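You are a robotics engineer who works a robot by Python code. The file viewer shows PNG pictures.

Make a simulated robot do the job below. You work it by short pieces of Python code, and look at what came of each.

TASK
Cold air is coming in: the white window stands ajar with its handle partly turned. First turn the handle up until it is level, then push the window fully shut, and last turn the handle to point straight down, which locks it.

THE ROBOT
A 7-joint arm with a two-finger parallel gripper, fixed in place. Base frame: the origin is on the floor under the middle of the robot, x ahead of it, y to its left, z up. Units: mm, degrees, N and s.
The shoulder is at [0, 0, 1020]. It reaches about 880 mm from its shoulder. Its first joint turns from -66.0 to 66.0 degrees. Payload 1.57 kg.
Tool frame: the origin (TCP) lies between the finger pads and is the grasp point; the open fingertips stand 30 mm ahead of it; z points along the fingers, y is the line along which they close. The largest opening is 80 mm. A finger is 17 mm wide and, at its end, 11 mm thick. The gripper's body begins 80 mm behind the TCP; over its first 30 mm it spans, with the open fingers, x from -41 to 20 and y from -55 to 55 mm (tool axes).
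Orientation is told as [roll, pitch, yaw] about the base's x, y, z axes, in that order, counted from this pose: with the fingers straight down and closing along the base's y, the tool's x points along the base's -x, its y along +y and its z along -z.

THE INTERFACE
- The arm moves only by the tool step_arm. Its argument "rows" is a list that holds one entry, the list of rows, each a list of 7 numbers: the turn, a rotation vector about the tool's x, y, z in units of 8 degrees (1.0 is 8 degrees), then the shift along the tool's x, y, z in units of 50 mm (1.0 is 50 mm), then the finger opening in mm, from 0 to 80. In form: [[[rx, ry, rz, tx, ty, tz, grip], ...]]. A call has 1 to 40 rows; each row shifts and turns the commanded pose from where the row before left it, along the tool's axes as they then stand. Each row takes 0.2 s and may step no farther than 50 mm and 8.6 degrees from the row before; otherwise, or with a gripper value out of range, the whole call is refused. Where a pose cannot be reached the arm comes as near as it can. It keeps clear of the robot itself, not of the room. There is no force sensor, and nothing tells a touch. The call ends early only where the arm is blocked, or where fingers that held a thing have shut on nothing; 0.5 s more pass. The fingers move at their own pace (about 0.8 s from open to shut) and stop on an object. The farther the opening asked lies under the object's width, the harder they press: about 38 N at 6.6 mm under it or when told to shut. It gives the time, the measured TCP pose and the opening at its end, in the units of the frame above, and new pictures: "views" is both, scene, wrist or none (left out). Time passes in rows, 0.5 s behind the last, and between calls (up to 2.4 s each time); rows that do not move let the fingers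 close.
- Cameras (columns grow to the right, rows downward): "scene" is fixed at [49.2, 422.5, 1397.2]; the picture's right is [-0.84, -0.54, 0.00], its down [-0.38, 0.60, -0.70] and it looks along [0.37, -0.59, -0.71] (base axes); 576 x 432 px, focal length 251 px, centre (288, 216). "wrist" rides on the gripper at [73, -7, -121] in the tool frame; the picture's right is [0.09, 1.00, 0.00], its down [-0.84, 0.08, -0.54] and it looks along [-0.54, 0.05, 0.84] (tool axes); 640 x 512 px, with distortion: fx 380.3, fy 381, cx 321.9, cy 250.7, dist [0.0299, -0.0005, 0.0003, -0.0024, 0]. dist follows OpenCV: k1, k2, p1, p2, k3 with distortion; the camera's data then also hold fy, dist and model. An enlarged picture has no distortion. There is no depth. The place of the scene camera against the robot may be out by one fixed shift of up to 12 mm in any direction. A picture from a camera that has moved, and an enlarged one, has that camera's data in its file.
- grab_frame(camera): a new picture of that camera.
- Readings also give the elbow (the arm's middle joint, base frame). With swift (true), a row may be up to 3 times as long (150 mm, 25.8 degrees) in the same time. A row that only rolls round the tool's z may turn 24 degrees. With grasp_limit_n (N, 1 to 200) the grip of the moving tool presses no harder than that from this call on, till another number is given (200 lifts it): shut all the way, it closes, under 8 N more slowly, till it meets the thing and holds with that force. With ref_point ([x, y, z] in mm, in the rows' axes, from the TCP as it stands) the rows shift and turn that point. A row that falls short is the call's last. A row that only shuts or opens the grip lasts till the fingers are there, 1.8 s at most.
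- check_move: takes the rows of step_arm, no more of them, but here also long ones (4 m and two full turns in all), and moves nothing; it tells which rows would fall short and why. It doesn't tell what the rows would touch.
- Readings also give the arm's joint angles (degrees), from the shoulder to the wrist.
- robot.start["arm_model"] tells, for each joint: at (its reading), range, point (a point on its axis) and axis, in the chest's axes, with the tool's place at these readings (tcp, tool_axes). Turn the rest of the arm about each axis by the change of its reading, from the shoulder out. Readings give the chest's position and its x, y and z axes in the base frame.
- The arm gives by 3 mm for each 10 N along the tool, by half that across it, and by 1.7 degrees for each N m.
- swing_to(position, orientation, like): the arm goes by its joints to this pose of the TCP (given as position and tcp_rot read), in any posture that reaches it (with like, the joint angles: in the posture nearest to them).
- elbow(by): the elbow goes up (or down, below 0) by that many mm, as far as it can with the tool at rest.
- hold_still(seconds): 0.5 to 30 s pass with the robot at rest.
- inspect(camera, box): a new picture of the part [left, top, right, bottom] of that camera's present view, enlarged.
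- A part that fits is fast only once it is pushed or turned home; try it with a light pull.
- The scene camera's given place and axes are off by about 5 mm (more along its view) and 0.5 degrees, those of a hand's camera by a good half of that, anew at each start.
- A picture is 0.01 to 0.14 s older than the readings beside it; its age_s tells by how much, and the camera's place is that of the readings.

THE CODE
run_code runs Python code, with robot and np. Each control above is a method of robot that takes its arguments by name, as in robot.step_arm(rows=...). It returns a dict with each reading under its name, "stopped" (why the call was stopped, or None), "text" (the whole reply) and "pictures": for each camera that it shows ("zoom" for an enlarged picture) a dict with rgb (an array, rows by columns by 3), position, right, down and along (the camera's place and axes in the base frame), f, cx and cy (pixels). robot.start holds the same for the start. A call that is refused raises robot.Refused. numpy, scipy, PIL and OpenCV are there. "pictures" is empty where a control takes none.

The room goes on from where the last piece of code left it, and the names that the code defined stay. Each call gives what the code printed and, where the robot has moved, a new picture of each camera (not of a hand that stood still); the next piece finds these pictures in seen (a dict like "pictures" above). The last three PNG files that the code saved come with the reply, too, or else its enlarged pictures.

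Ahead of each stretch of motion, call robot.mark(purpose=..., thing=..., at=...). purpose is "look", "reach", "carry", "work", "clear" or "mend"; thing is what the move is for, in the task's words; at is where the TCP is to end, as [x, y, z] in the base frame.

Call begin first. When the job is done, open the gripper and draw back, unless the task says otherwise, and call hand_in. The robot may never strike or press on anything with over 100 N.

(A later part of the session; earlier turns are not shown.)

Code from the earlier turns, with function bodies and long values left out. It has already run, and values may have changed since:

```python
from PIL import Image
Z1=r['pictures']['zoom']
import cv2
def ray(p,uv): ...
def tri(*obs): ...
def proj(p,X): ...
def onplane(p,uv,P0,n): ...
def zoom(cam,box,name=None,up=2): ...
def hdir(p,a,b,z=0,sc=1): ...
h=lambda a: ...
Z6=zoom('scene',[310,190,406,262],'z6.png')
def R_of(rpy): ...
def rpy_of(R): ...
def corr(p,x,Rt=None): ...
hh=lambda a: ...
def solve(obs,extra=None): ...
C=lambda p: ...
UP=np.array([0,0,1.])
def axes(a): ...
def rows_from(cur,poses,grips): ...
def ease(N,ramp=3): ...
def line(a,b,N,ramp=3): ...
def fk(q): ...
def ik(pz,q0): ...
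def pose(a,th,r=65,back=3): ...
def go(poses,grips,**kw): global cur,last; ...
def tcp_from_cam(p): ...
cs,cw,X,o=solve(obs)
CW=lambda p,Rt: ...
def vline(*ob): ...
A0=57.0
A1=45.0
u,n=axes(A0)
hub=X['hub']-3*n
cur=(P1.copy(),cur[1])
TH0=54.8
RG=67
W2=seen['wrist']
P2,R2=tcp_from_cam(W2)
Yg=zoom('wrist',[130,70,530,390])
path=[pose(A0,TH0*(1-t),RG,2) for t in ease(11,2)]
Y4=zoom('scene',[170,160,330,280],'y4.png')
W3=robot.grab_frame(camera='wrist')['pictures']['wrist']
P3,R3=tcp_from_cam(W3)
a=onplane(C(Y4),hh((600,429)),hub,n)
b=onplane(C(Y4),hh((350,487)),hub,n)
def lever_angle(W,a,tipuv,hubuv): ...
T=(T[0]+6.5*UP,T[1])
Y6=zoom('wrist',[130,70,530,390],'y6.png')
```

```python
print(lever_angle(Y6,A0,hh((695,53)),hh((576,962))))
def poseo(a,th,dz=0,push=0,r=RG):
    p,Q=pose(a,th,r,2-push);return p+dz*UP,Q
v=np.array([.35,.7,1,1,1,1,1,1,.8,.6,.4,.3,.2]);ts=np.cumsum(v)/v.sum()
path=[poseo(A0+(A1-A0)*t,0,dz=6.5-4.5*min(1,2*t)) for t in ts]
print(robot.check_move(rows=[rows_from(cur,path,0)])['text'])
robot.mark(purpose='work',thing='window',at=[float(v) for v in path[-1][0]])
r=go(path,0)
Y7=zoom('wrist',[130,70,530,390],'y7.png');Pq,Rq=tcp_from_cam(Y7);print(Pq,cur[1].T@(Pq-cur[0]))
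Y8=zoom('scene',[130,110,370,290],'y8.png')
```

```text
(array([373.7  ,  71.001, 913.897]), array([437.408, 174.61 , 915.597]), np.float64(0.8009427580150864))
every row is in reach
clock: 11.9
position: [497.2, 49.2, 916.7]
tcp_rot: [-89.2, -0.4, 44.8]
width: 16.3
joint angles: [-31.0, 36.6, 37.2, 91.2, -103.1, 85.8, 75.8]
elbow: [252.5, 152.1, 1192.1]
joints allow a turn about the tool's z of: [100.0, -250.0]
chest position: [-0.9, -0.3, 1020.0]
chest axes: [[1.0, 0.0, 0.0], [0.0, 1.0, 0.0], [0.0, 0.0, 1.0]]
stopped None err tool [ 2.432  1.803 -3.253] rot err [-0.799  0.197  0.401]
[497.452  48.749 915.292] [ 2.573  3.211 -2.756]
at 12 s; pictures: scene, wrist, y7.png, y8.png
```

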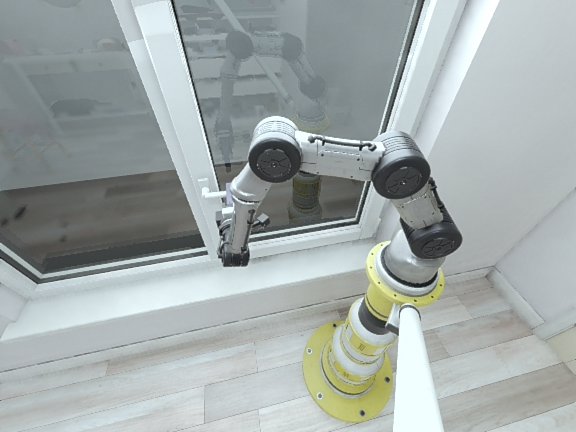

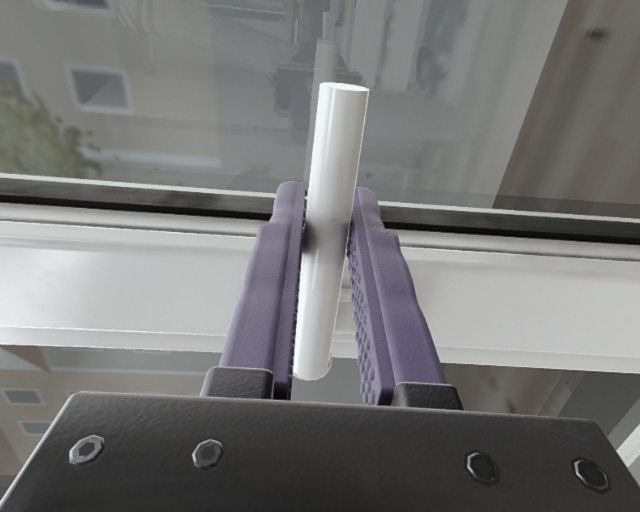

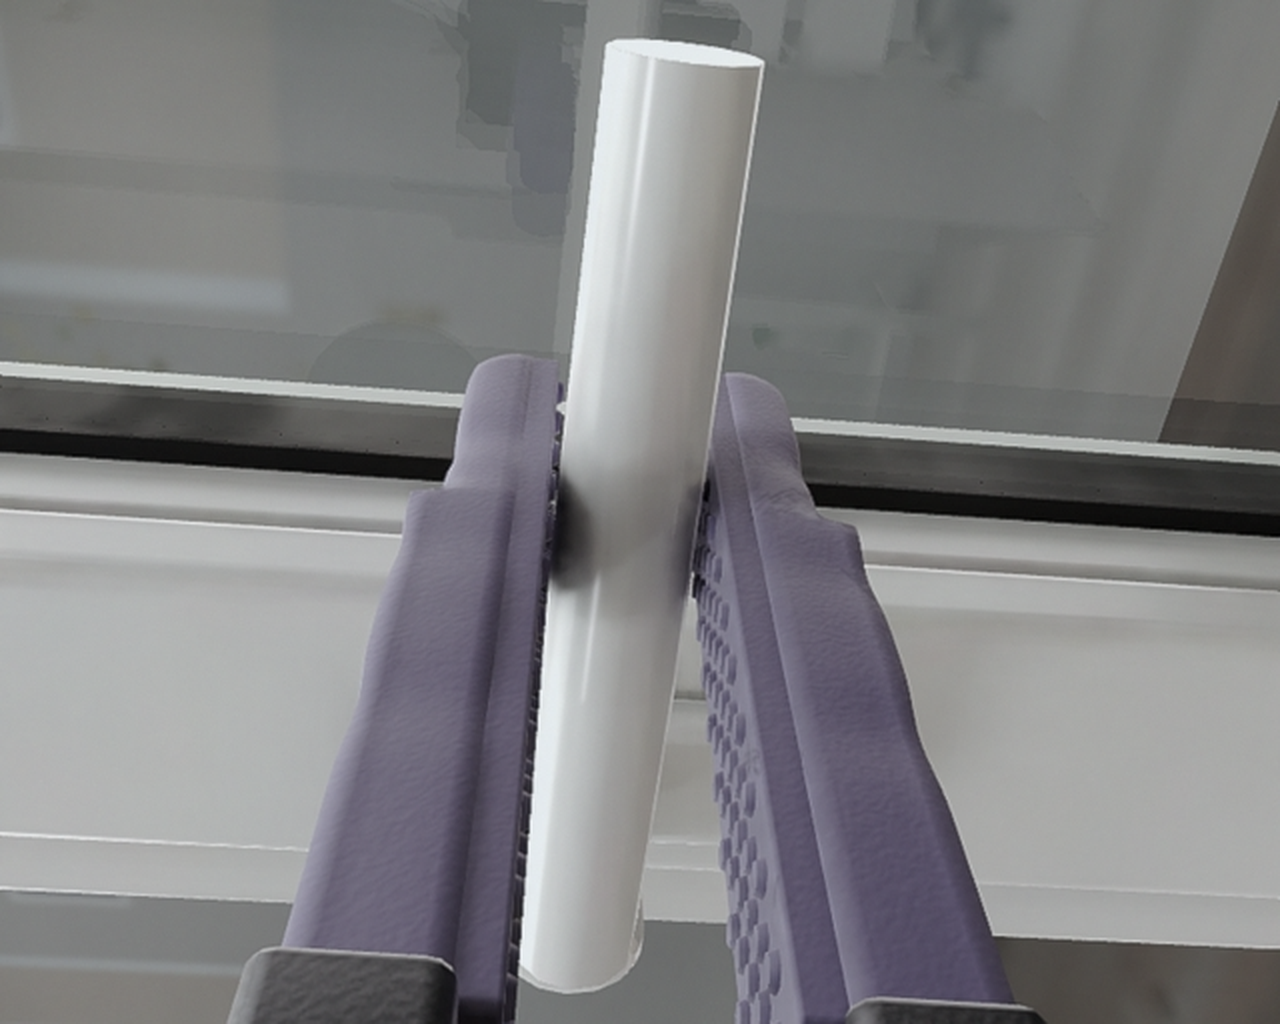

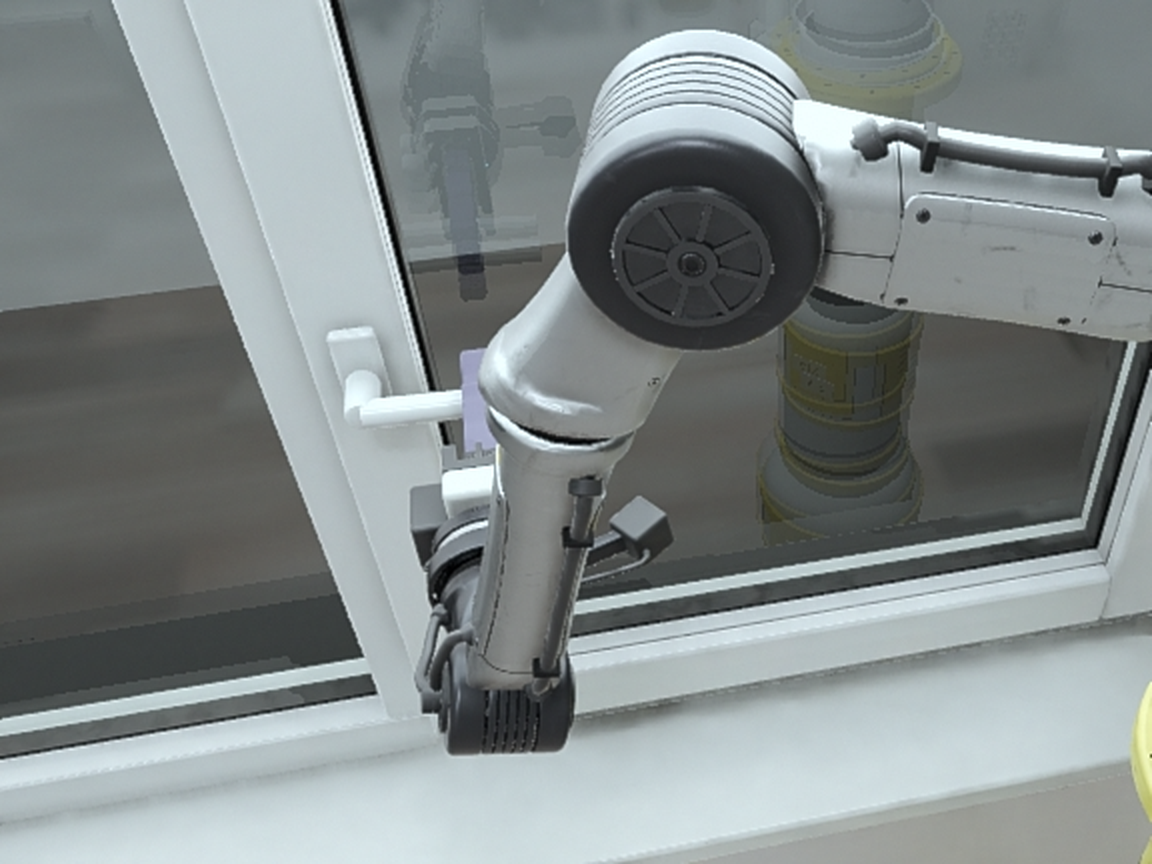

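```python
print('sash dir',hdir(C(Y8),(1098,548),(572,635),585,2)[2],'fixed',hdir(C(Y8),(376,693),(0,759),585,2)[2])
B0=zoom('scene',[170,150,266,222],'b0.png')
T=poseo(A1,0,dz=1,push=6)
robot.mark(purpose='work',thing='window',at=[float(v) for v in T[0]])
r=go(line(cur,T,3,0),0)
Y9=zoom('wrist',[130,70,530,390],'y9.png');Pq2,Rq=tcp_from_cam(Y9);print(Pq2,cur[1].T@(Pq2-cur[0]),'moved',cur[1].T@(Pq2-Pq))
B1=zoom('scene',[170,150,266,222],'b1.png')
def shift(A,B,box):
    l,t,r_,b=box
    a=cv2.cvtColor(A['rgb'],cv2.COLOR_RGB2GRAY).astype(np.float32)[t:b,l:r_];bb=cv2.cvtColor(B['rgb'],cv2.COLOR_RGB2GRAY).astype(np.float32)[t:b,l:r_]
    M=np.eye(2,3,dtype=np.float32);c,M=cv2.findTransformECC(a,bb,M,cv2.MOTION_TRANSLATION);return M[:,2],c
print(shift(B0,B1,(160,160,250,290)))
u1,n1=axes(A1);H1=pose(A1,0,0,0)[0]
print('px per mm',proj(C(B1),H1-n1)-proj(C(B1),H1))
```

```text
sash dir 44.55400956659269 fixed 45.08077093706926
clock: 12.8
position: [497.2, 49.2, 916.7]
tcp_rot: [-89.2, -0.4, 44.8]
width: 16.3
joint angles: [-31.0, 36.7, 37.2, 91.1, -103.1, 85.8, 75.8]
elbow: [254.1, 154.4, 1190.5]
joints allow a turn about the tool's z of: [100.0, -250.0]
chest position: [-1.1, -0.1, 1020.0]
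chest axes: [[1.0, 0.0, 0.0002], [0.0, 1.0, -0.0002], [-0.0002, 0.0002, 1.0]]
stopped None err tool [ 2.432  0.803 -9.253] rot err [-0.799  0.197  0.401]
[497.436  48.706 915.249] [ 2.614  2.254 -8.737] moved [0.041 0.043 0.019]
(array([-0.065, -0.083], dtype=float32), 0.9979250381188748)
px per mm [[ 0.02  -1.335]]
at 13 s; pictures: scene, wrist, b0.png, y9.png, b1.png
```

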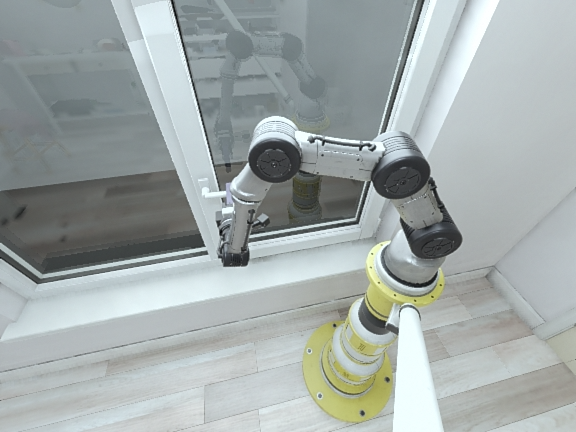

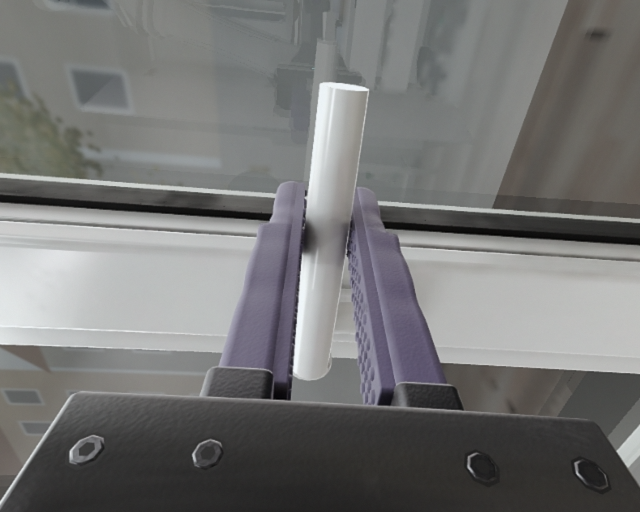

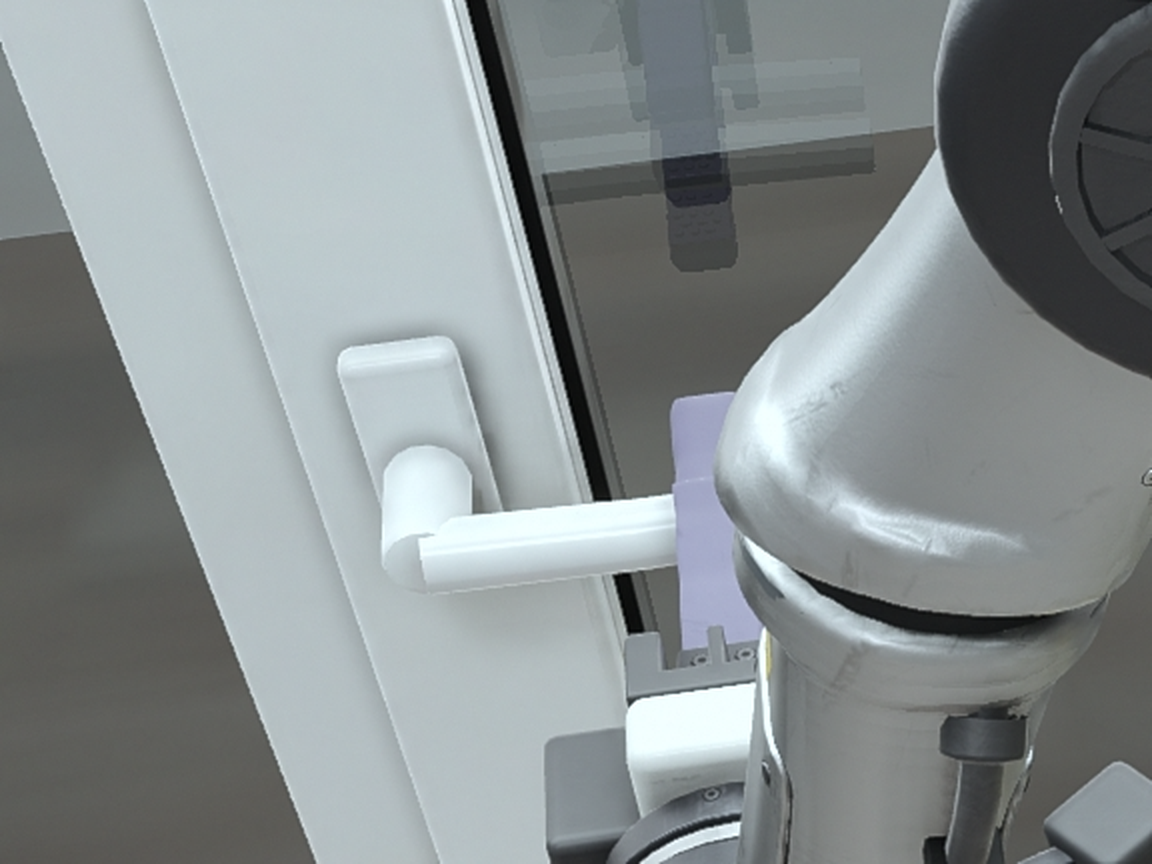

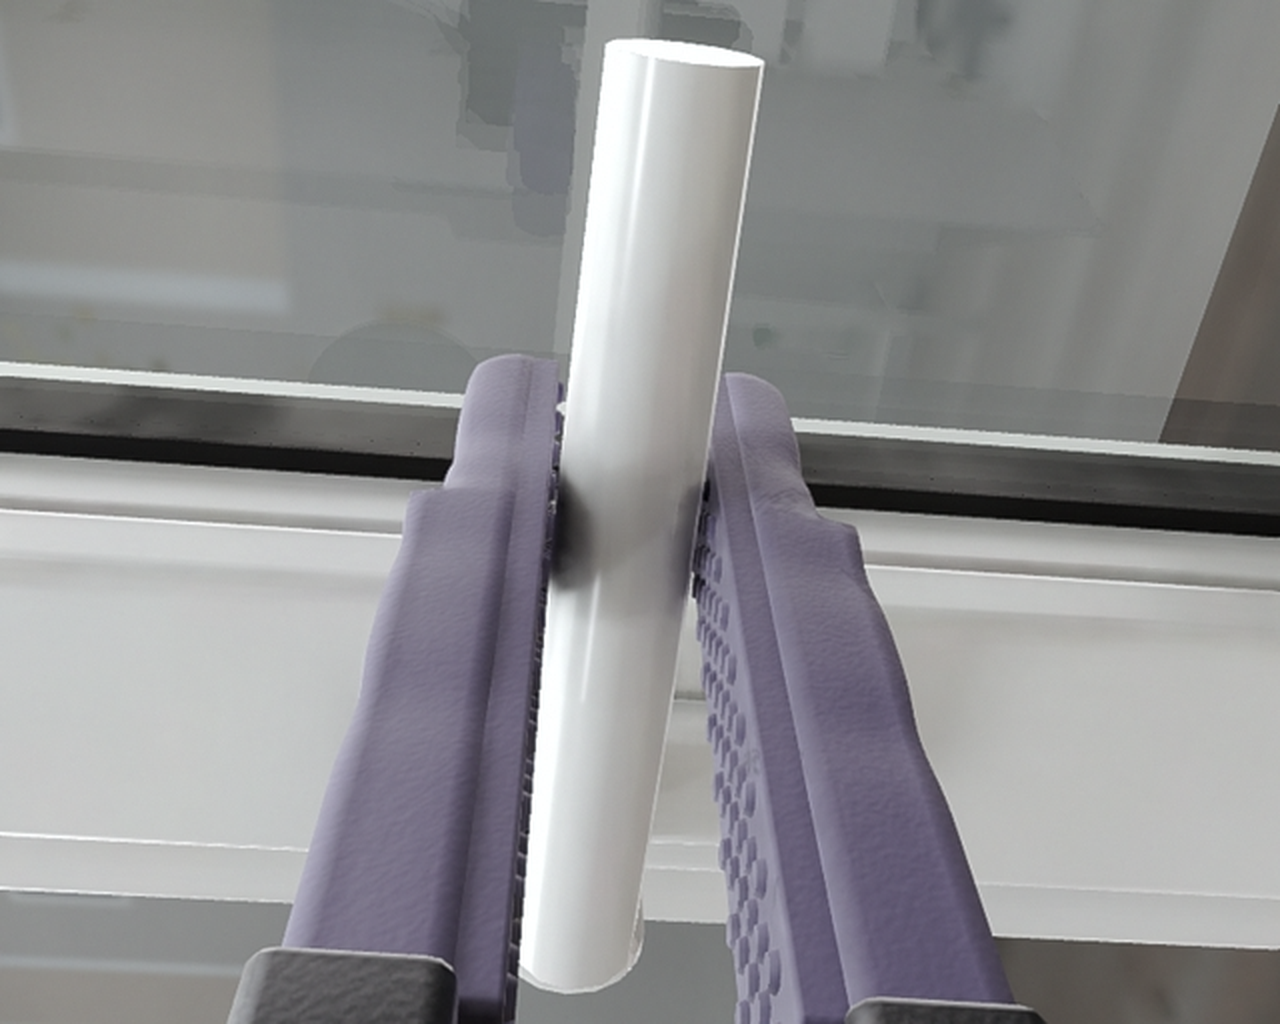

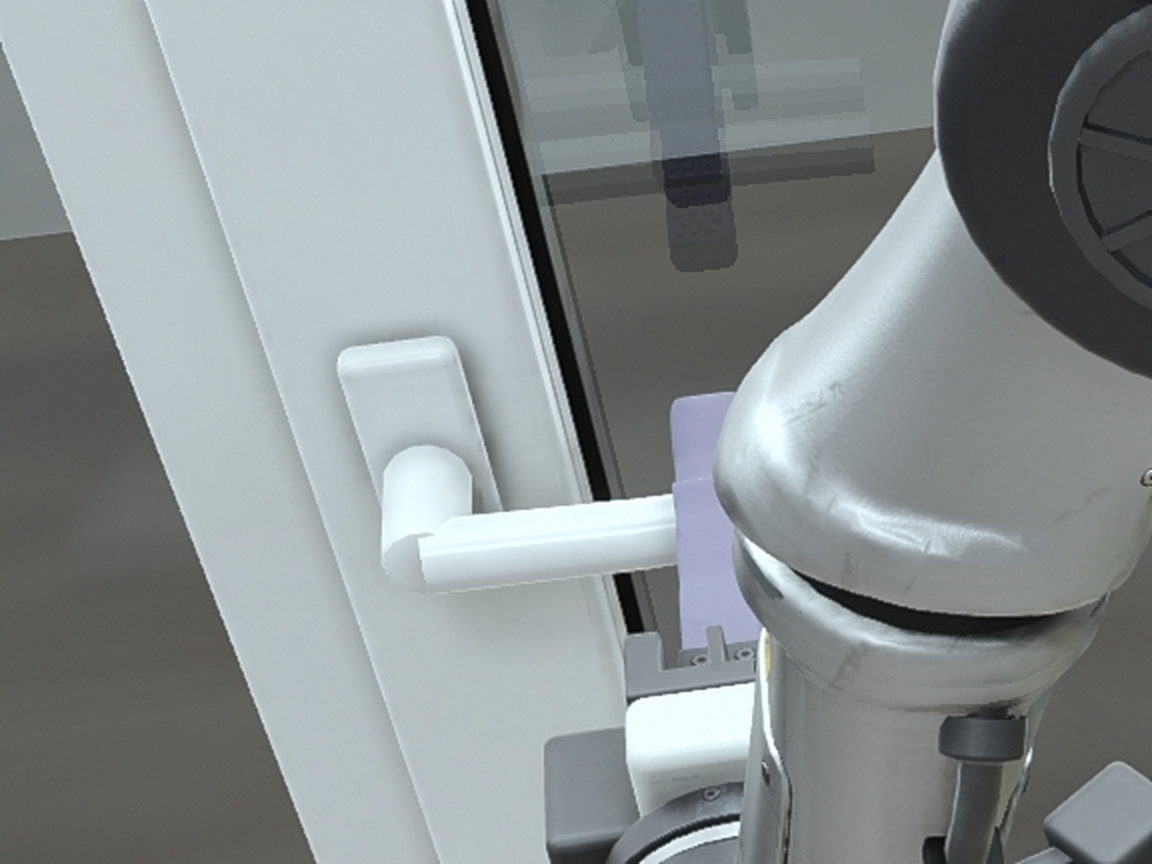

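```python
A_,B_,ang=lever_angle(Y9,A1,hh((685,53)),hh((581,962)));print(A_,B_,ang,H1,'hub diff',(B_-H1)@u1,(B_-H1)[2],'radius',(B_-Pq2)@u1)
HC=H1+((B_-H1)@u1)*u1;HC[2]=916.0
RG2=68.5
def pose2(th,lead=0,push=2):
    _,Q=pose(A1,th)
    return HC+RG2*Q[:,0]+lead*Q[:,1]+(2-push)*n1,Q
ths=[2,8,16,24,32,38]
path=[pose2(t,l,p) for t,l,p in zip(ths,[4,6,6,6,6,6],[4,3,2,2,2,2])]
path2=[pose2(t,6,2) for t in [44,52,60,68,76,83,88,90]]
print(robot.check_move(rows=[rows_from(cur,path+path2,0)])['text'])
robot.mark(purpose='work',thing='window handle',at=[float(v) for v in path2[-1][0]])
r=go(path,0)
Pm=np.array(r['position']);d=Pm-HC;thm=np.degrees(np.arctan2(-d[2],-d@u1));print('angle',thm)
if r['stopped'] is None and abs(thm-38)<3.5 and r['width']<18:
    r=go(path2,0)
    Pm=np.array(r['position']);d=Pm-HC;thm=np.degrees(np.arctan2(-d[2],-d@u1));print('angle',thm)
Y10=zoom('wrist',[130,70,530,390],'y10.png')
B2=zoom('scene',[170,160,266,232],'b2.png')
```

```text
[462.351  10.793 914.608] [546.015  98.699 915.17 ] 0.26556374824801005 [550.01   94.582 916.503] hub diff 0.08652609709547085 -1.3330480885625775 radius 69.70082559595714
every row is in reach
clock: 14.1
position: [498.0, 51.9, 907.1]
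tcp_rot: [-91.6, -13.4, 44.5]
width: 17.4
joint angles: [-31.3, 38.5, 39.5, 87.1, -102.8, 88.3, 88.9]
elbow: [258.6, 157.6, 1174.2]
joints allow a turn about the tool's z of: [90.0, -260.0]
chest position: [-0.6, -0.2, 1020.0]
chest axes: [[1.0, 0.0, -0.0003], [0.0, 1.0, -0.0001], [0.0003, 0.0001, 1.0]]
stopped in row 5: the arm was blocked; the commanded pose is now the measured one
stopped stopped in row 5: the arm was blocked; the commanded pose is now the measured one err tool [-10.189 -40.263  -6.596] rot err [  1.794   0.111 -24.605]
angle 7.561761261592808
at 14 s; pictures: scene, wrist, y10.png, b2.png
```

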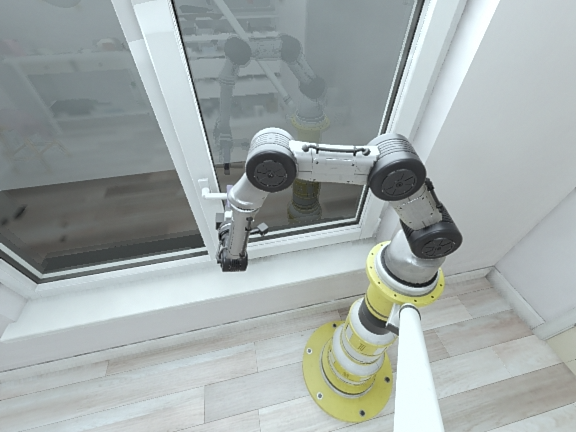

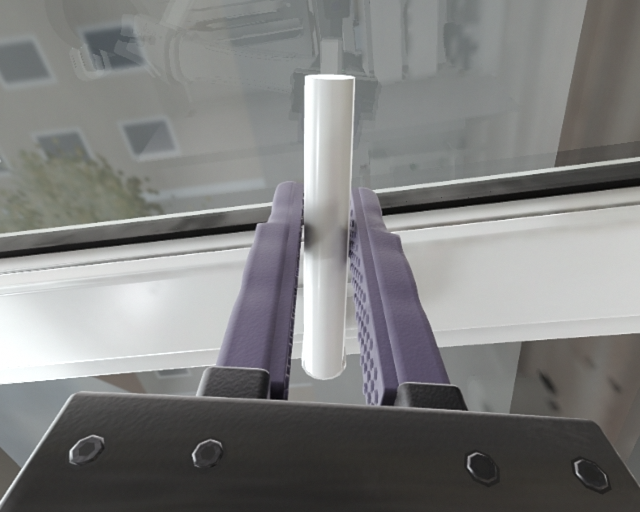

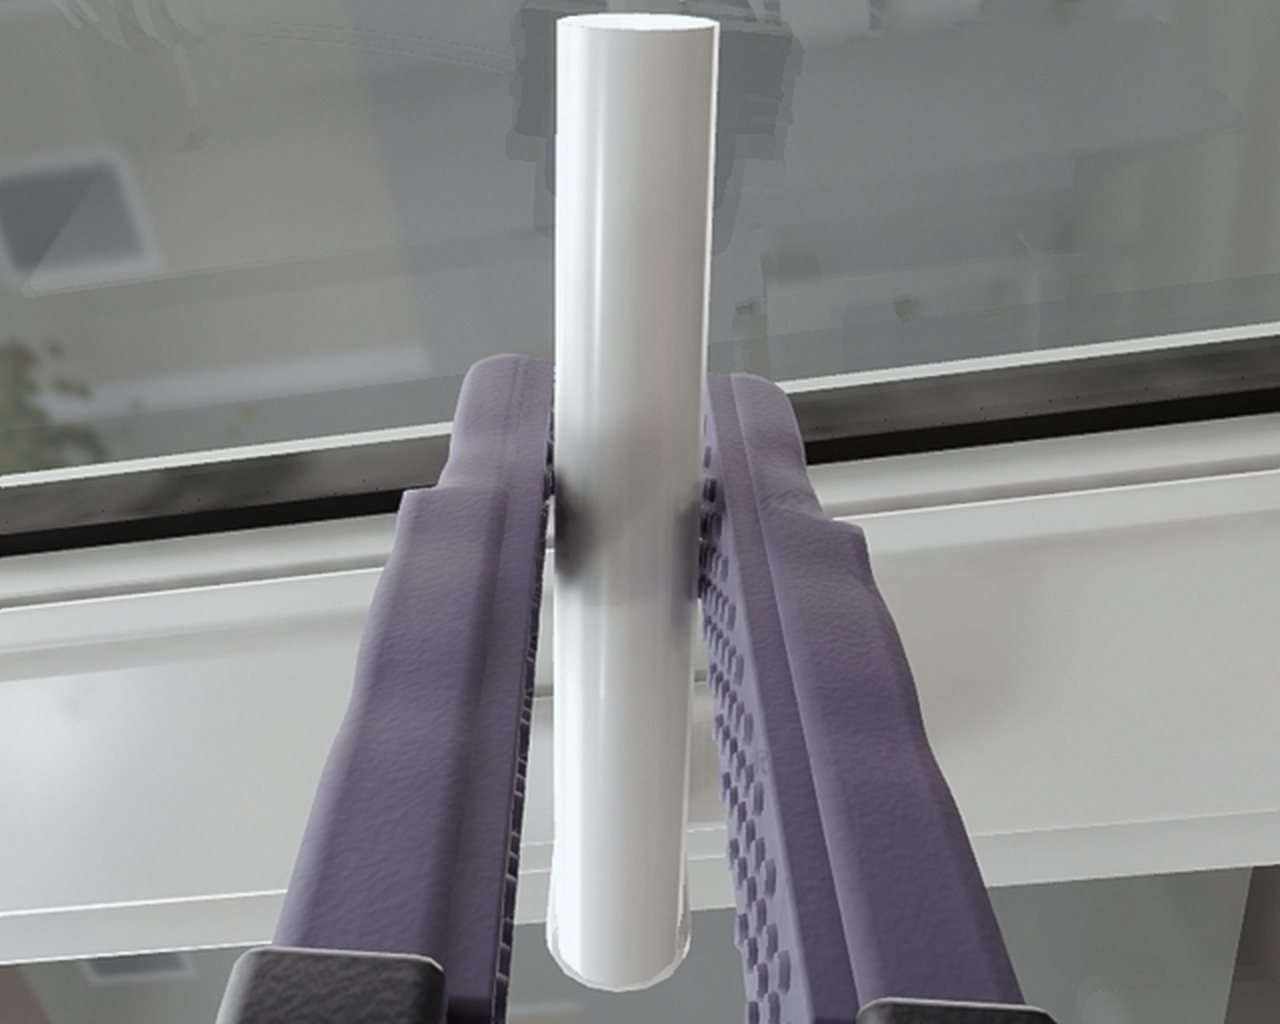

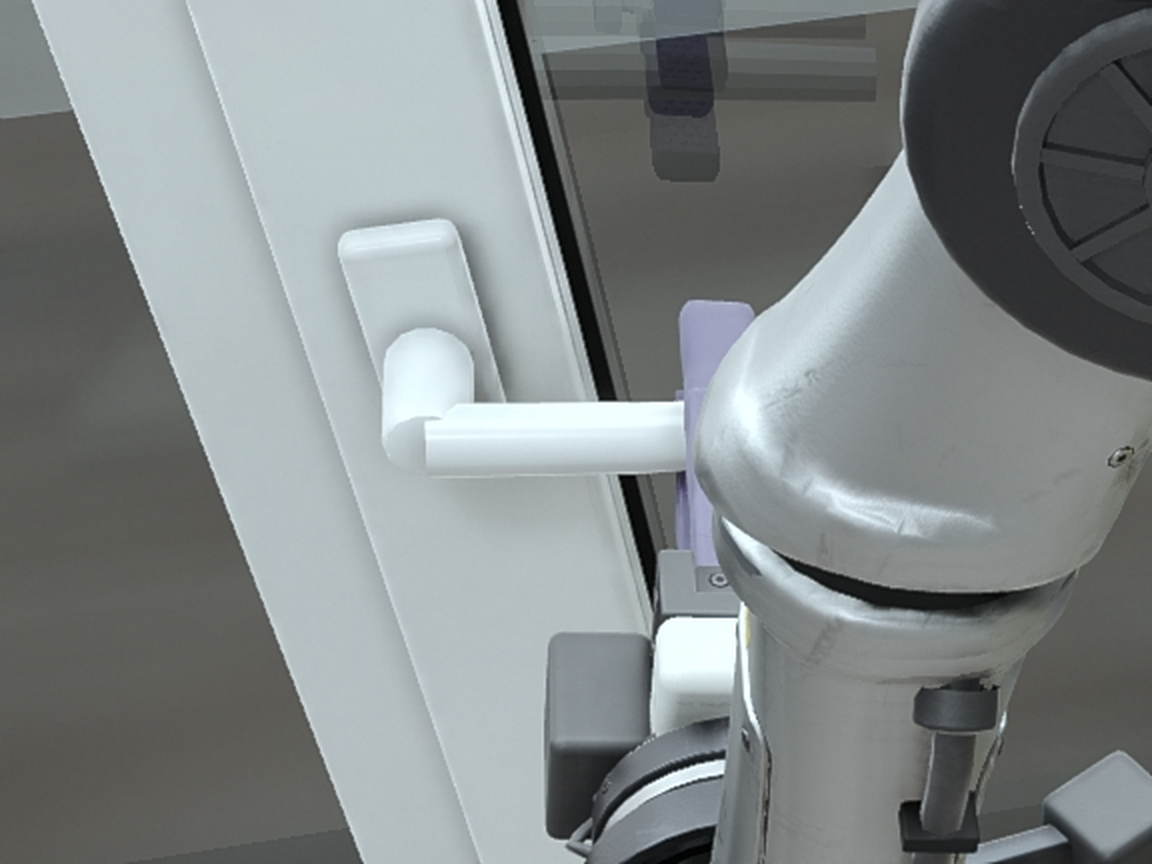

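```python
print(tcp_from_cam(Y10)[0],rpy_of(tcp_from_cam(Y10)[1]))
g=robot.grab_frame(camera='wrist');print({k:v for k,v in g.items() if k!='pictures'})
W5=g['pictures']['wrist'];print(tcp_from_cam(W5)[0],rpy_of(tcp_from_cam(W5)[1]))
print(lever_angle(Y10,A1,hh((638,22)),hh((619,955))))
B3=zoom('scene',[170,150,266,222]);print('plate shift px',shift(B1,B3,(160,155,250,215)))
D1=zoom('scene',[310,190,406,262],'d1.png')
D2=zoom('scene',[90,0,218,96],'d2.png')
D3=zoom('scene',[190,215,286,287],'d3.png')
```

```text
[501.93   50.314 906.689] [-91.709 -13.287  44.523]
{'stopped': None, 'text': 'taken', 'taken': ''}
[501.93   50.314 906.689] [-91.709 -13.287  44.523]
(array([465.616,  11.173, 898.565]), array([548.424,  98.222, 916.505]), np.float64(8.495354415218737))
plate shift px (array([0.51 , 1.575], dtype=float32), 0.8750004142378712)
at 14 s; pictures: d1.png, d2.png, d3.png
```

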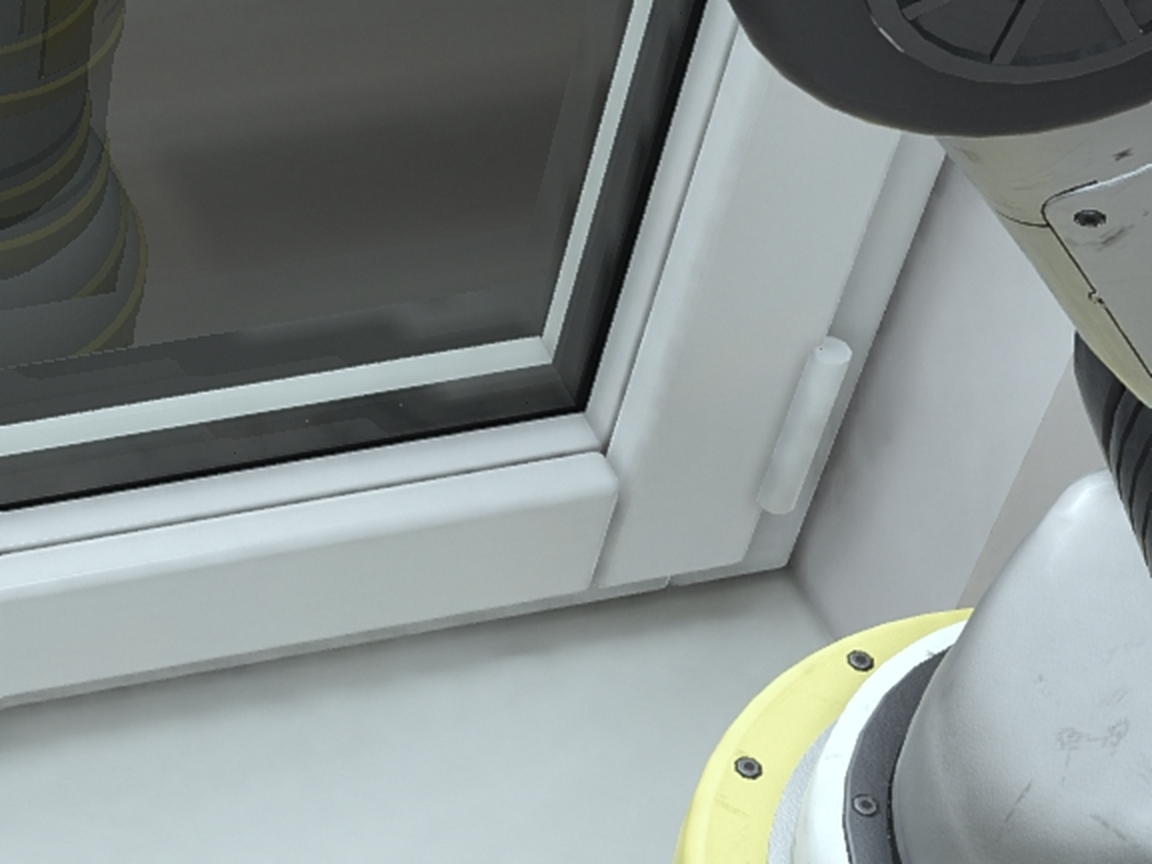

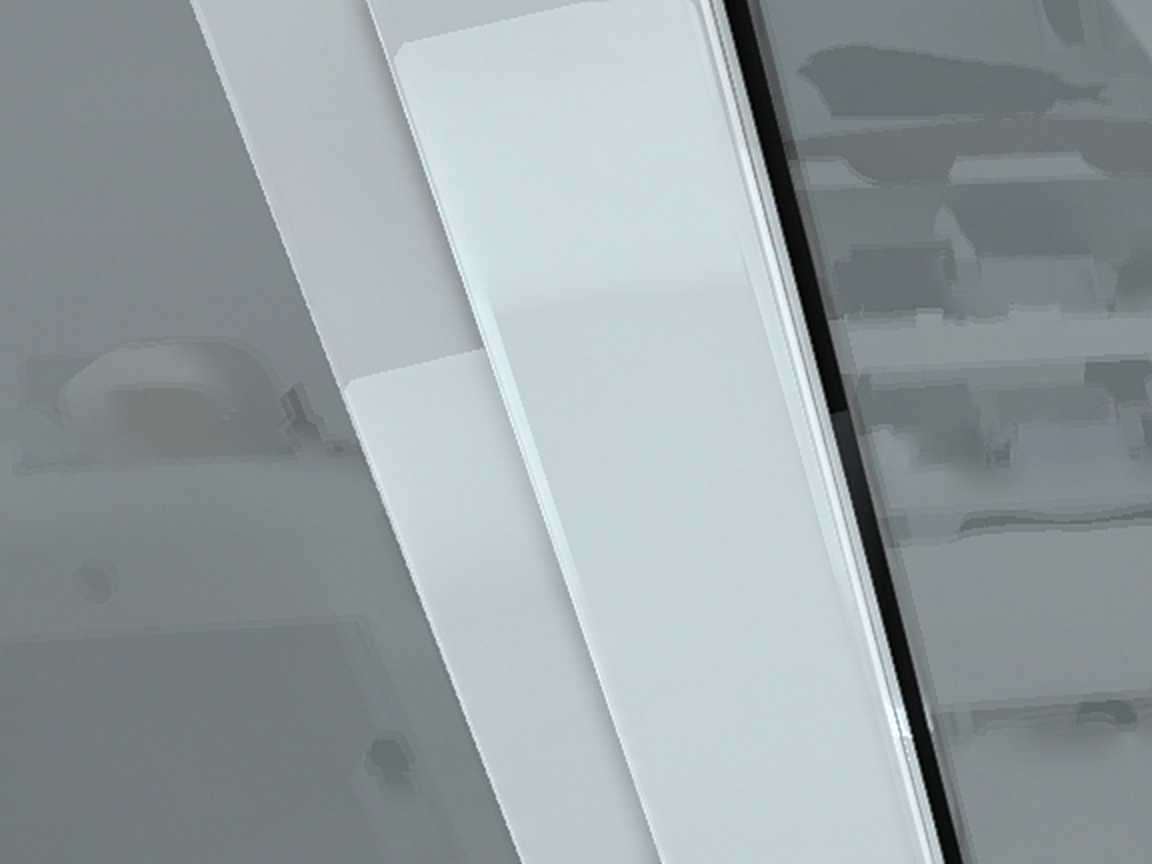

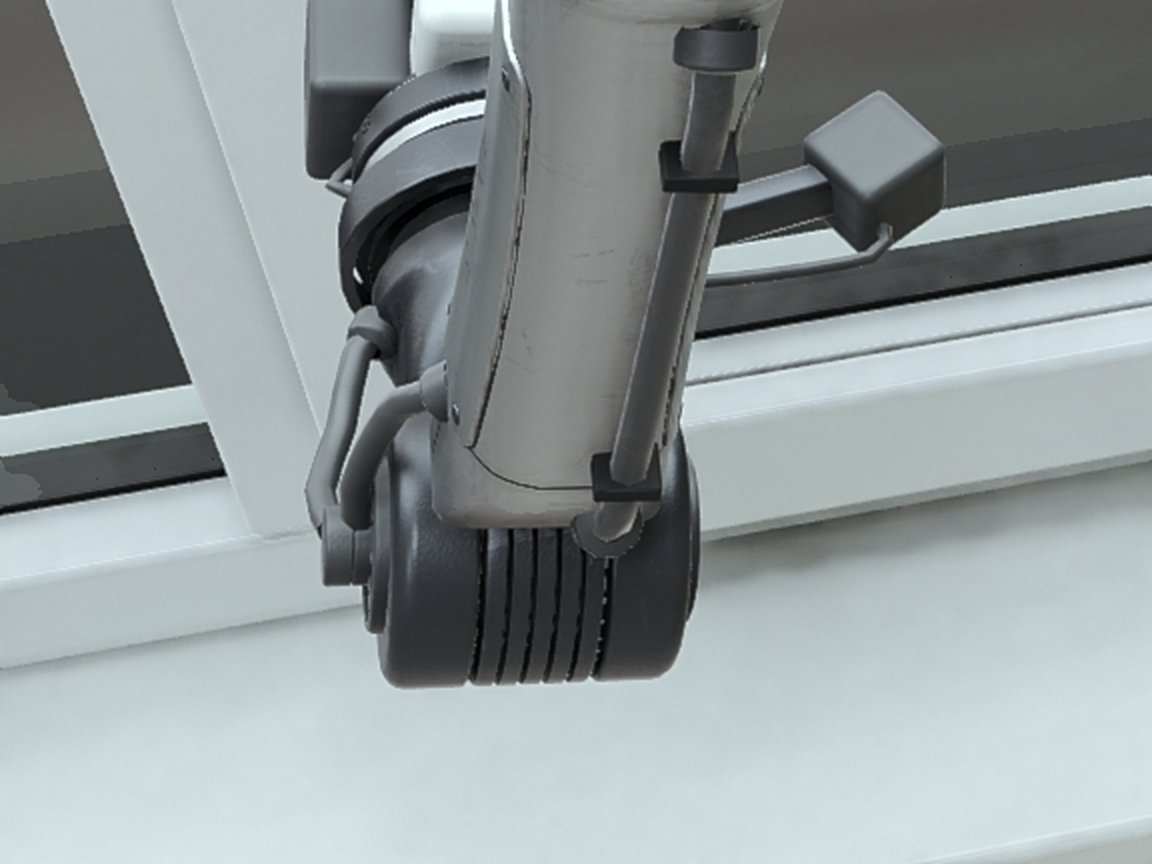

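```python
def edgepts(p,a,b,w=5):
    g=cv2.cvtColor(p['rgb'],cv2.COLOR_RGB2GRAY).astype(float);out=[]
    for x in range(int(a[0]),int(b[0]),2):
        y=int(round(a[1]+(b[1]-a[1])*(x-a[0])/(b[0]-a[0])))
        c=g[y-w:y+w+1,x];dd=np.diff(c);k=dd.argmax();sl=slice(max(0,k-1),k+2)
        out.append((x+.5,y-w+1+np.sum(np.arange(len(dd))[sl]*dd[sl])/dd[sl].sum()))
    return out
D4=zoom('scene',[30,230,126,302],'d4.png')
def fitdir(L,z=560):
    Q=np.array([onplane(C(p),uv,[0,0,z],UP) for p,pts in L for uv in pts]);m=Q.mean(0);v=np.linalg.svd(Q-m)[2]
    return np.degrees(np.arctan(v[0,1]/v[0,0])),m@n1,((Q-m)@v[1]).std()
print('sash',fitdir([(D1,edgepts(D1,(2,255),(285,207))),(D3,edgepts(D3,(352,168),(574,131)))]))
pa=proj(C(D4),X['gl'])[0];pb=proj(C(D4),X['gl']-250*u1)[0];print(pa,pb)
print('fixed',fitdir([(D4,edgepts(D4,pa+(pb-pa)*.05,pb,8)),(D3,edgepts(D3,(2,257),(108,239)))]))
print('sash at start',fitdir([(Z6,edgepts(Z6,(2,329),(285,223))),(Z1,edgepts(Z1,(322,327),(574,233)))]))
r=robot.hold_still(seconds=0.5);print(r['text'])
```

```text
sash (np.float64(45.02894276259791), np.float64(-413.68538443585294), np.float64(0.08944200774533398))
[ 49.372 323.395] [483.8  247.69]
fixed (np.float64(44.91782455916335), np.float64(-390.728237024211), np.float64(0.06955678774854464))
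sash at start (np.float64(56.91378600513226), np.float64(-346.879427448032), np.float64(0.11037315512916968))
clock: 14.6
position: [499.7, 49.8, 907.5]
tcp_rot: [-91.6, -13.4, 44.4]
width: 17.4
joint angles: [-31.2, 38.6, 39.4, 87.0, -102.8, 88.2, 88.8]
elbow: [261.0, 157.6, 1176.5]
chest position: [-0.6, -0.2, 1020.0]
chest axes: [[1.0, 0.0, -0.0003], [0.0, 1.0, -0.0001], [0.0003, 0.0001, 1.0]]
at 15 s; pictures: scene, wrist, d4.png
```

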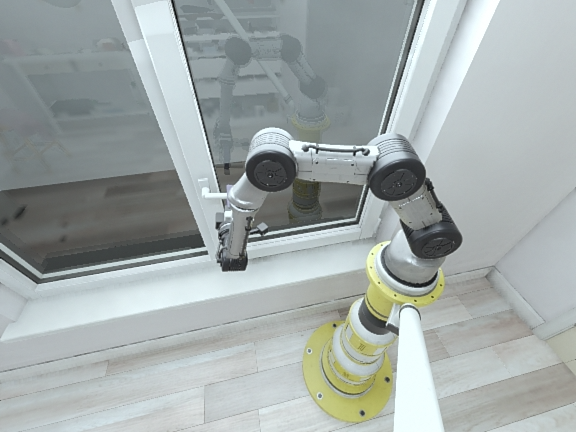

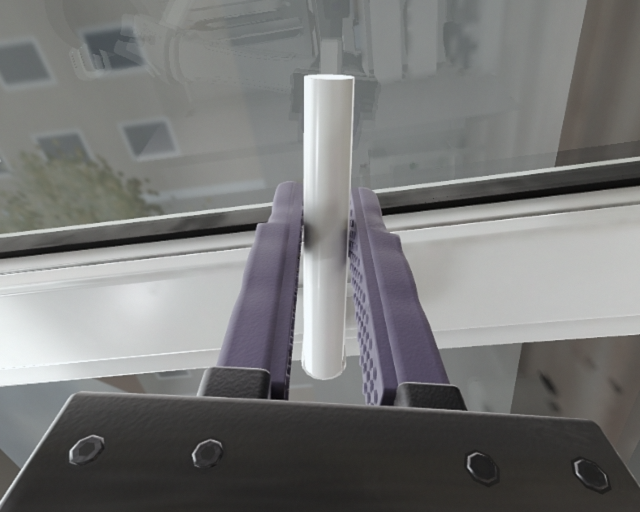

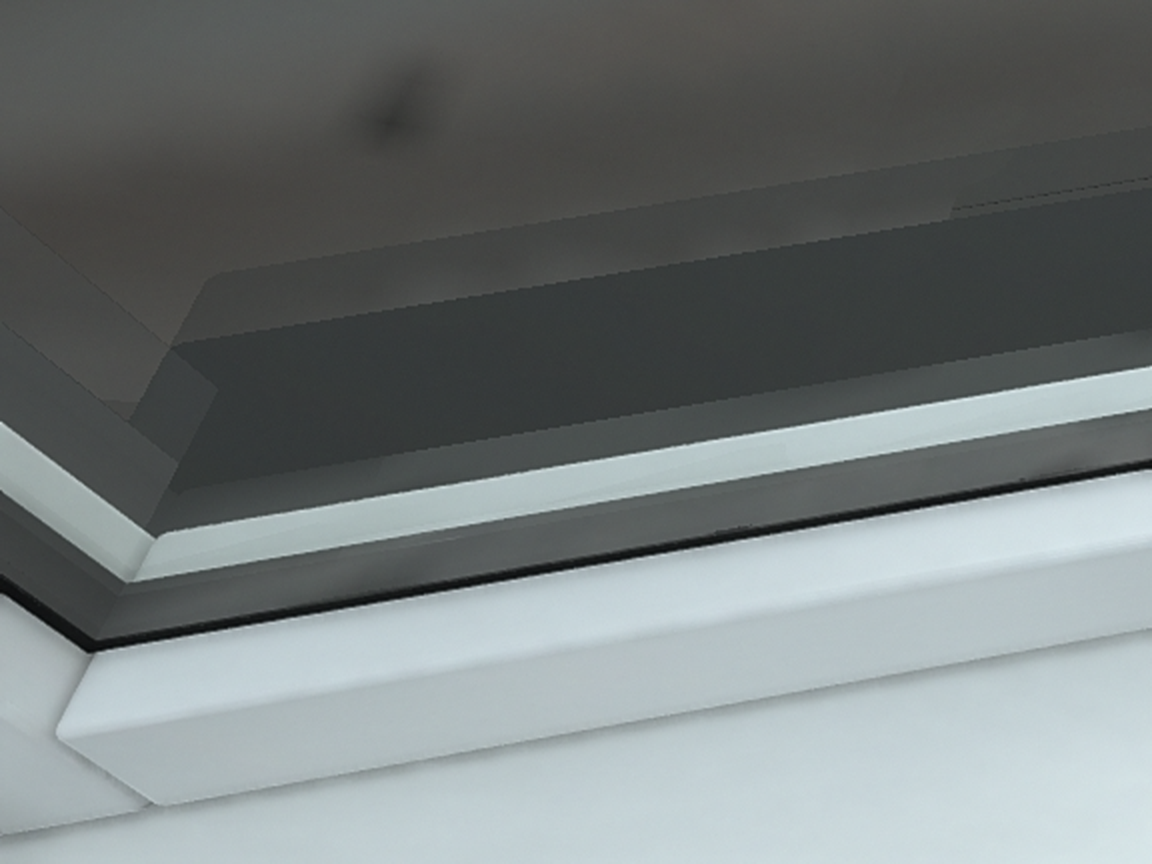

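```python
cur=(np.array([499.4,51.0,906.8]),R_of([-91.65,-13.35,44.5]))
HS=HC+3*n1   # hub with the sash on its stop, as the arm reads it
RG3=104
def pose3(th,lead=0,push=0):
    _,Q=pose(A1,th)
    return HS+RG3*Q[:,0]+lead*Q[:,1]+(2-push)*n1,Q
T=pose3(8.5,0,-1)
robot.mark(purpose='mend',thing='window handle',at=[float(v) for v in T[0]])
r=go([cur]+line(cur,T,4,1),30)
Y11=zoom('wrist',[130,110,530,430],'y11.png');Pq,Rq=tcp_from_cam(Y11);print(Pq,cur[1].T@(Pq-cur[0]))
B3=zoom('scene',[170,150,266,222],'b3.png');print('plate shift px',shift(B1,B3,(160,155,250,215)))
```

```text
clock: 16.2
position: [474.1, 26.0, 903.7]
tcp_rot: [-90.5, -10.2, 45.1]
width: 29.6
joint angles: [-29.7, 34.8, 42.9, 93.2, -105.1, 88.2, 91.4]
elbow: [254.2, 145.7, 1184.6]
joints allow a turn about the tool's z of: [90.0, -270.0]
chest position: [-0.9, -0.3, 1020.0]
chest axes: [[1.0, 0.0, 0.0], [0.0, 1.0, 0.0], [0.0, 0.0, 1.0]]
stopped None err tool [-1.048 -2.95   0.818] rot err [ 0.484 -0.091  1.7  ]
[475.966  24.588 901.217] [-0.998 -0.446  3.135]
plate shift px (array([-0.045,  0.196], dtype=float32), 0.9710633177241201)
at 16 s; pictures: scene, wrist, y11.png, b3.png
```

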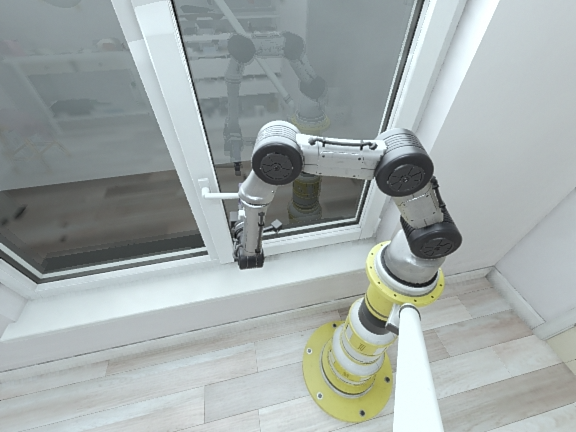

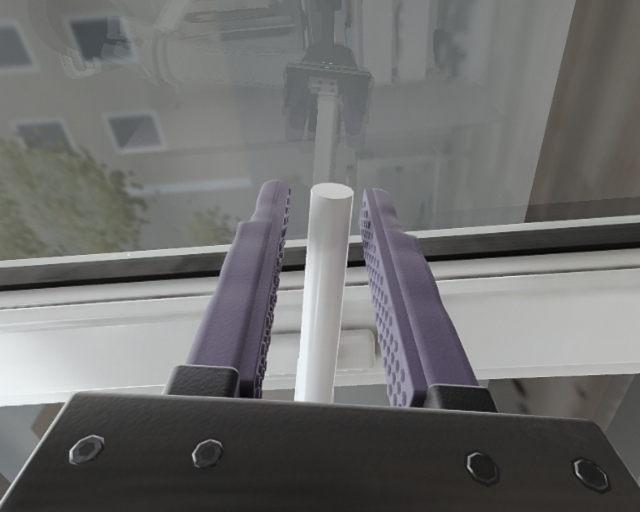

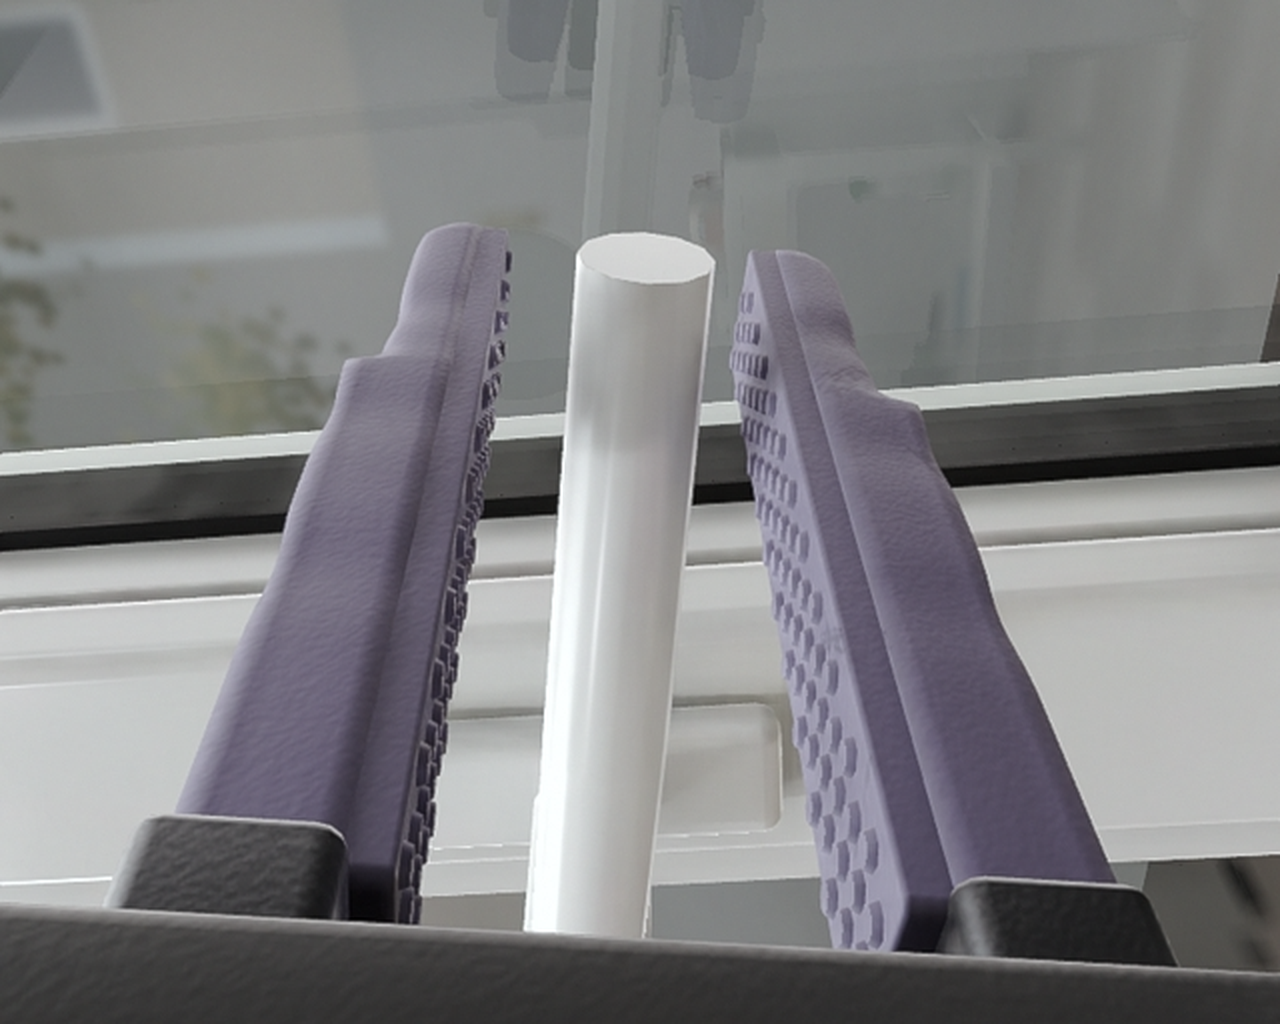

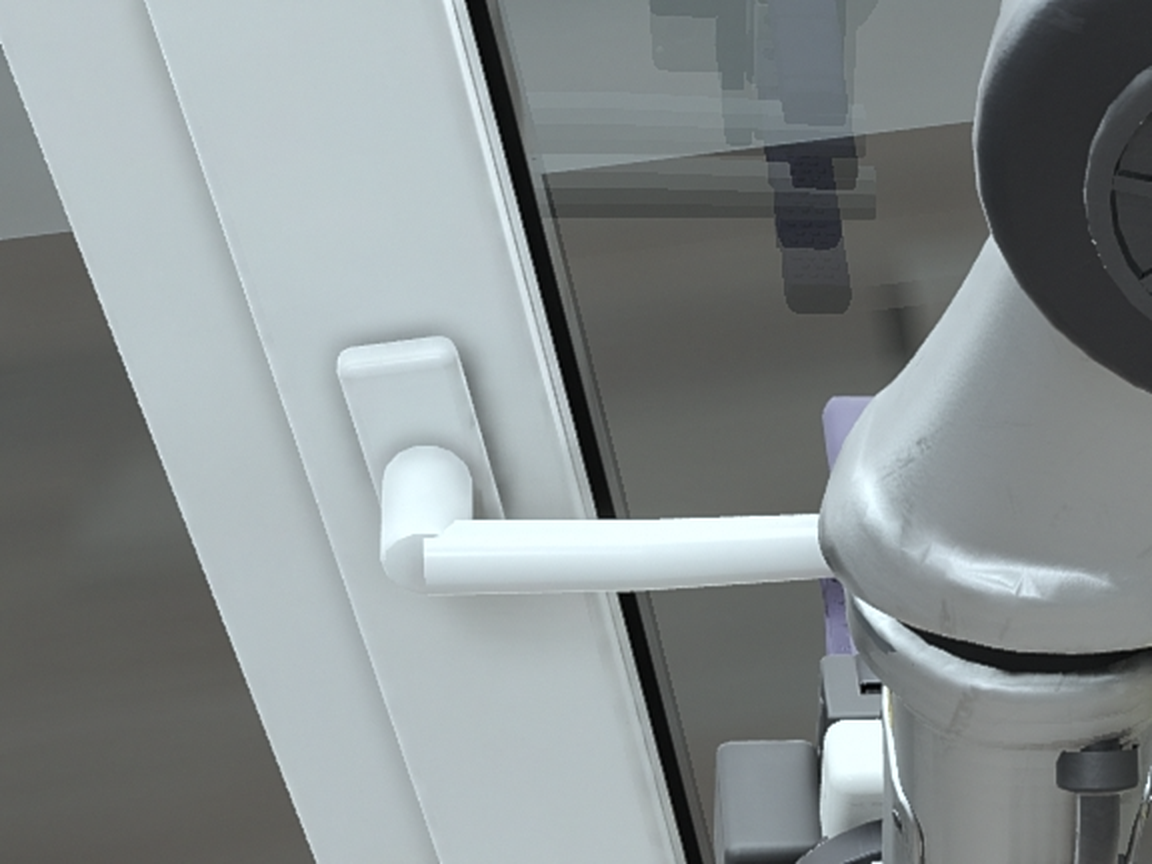

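```python
cur=(np.array([475.0,25.3,902.3]),R_of([-90.5,-10.2,45.1]))
print('tip in tool',Rq.T@(onplane(CW(Y11,Rq),hh((646,258)),Pq+1*Rq[:,2],Rq[:,2])-Pq))
def handle_angle():
    # lever angle from the wrist picture: hand roll plus the lever's skew in the fingers; and from TCP place
    W=robot.grab_frame(camera='wrist')['pictures']['wrist'];Pq,Rq=tcp_from_cam(W)
    Pm=(Pq+np.array(last['position']))/2;d=Pm-HS
    print('angle by TCP',np.degrees(np.arctan2(-d[2],-d@u1)).round(1),'radius',np.hypot(d[2],d@u1).round(1),'mean err',cur[1].T@(Pm-cur[0]))
    return np.degrees(np.arctan2(-d[2],-d@u1)),cur[1].T@(Pm-cur[0])
path=[cur]+[pose3(t,l,p) for t,l,p in [(9.5,0,2),(10,1.5,3),(11,2.5,3),(11.5,3,3)]]
robot.mark(purpose='work',thing='window handle',at=[float(v) for v in pose3(90)[0]])
r=go(path,0);handle_angle()
B4=zoom('scene',[170,150,266,222],'b4.png');print('plate shift px',shift(B1,B4,(160,155,250,215)))
```

```text
tip in tool [18.918  0.233  1.   ]
clock: 17.9
position: [473.3, 24.4, 901.1]
tcp_rot: [-90.8, -10.7, 45.0]
width: 16.5
joint angles: [-29.7, 35.3, 43.1, 92.7, -105.1, 88.5, 92.0]
elbow: [255.5, 146.6, 1178.7]
joints allow a turn about the tool's z of: [100.0, -270.0]
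chest position: [-1.3, -0.3, 1020.0]
chest axes: [[1.0, 0.0, 0.0004], [0.0, 1.0, 0.0], [-0.0004, 0.0, 1.0]]
stopped None err tool [ 0.838 -9.124 -2.616] rot err [ 0.8   -0.006 -0.8  ]
angle by TCP 8.4 radius 104.4 mean err [ 0.267 -8.703 -1.997]
plate shift px (array([-0.442,  0.464], dtype=float32), 0.8304672302973051)
at 18 s; pictures: scene, wrist, b4.png
```

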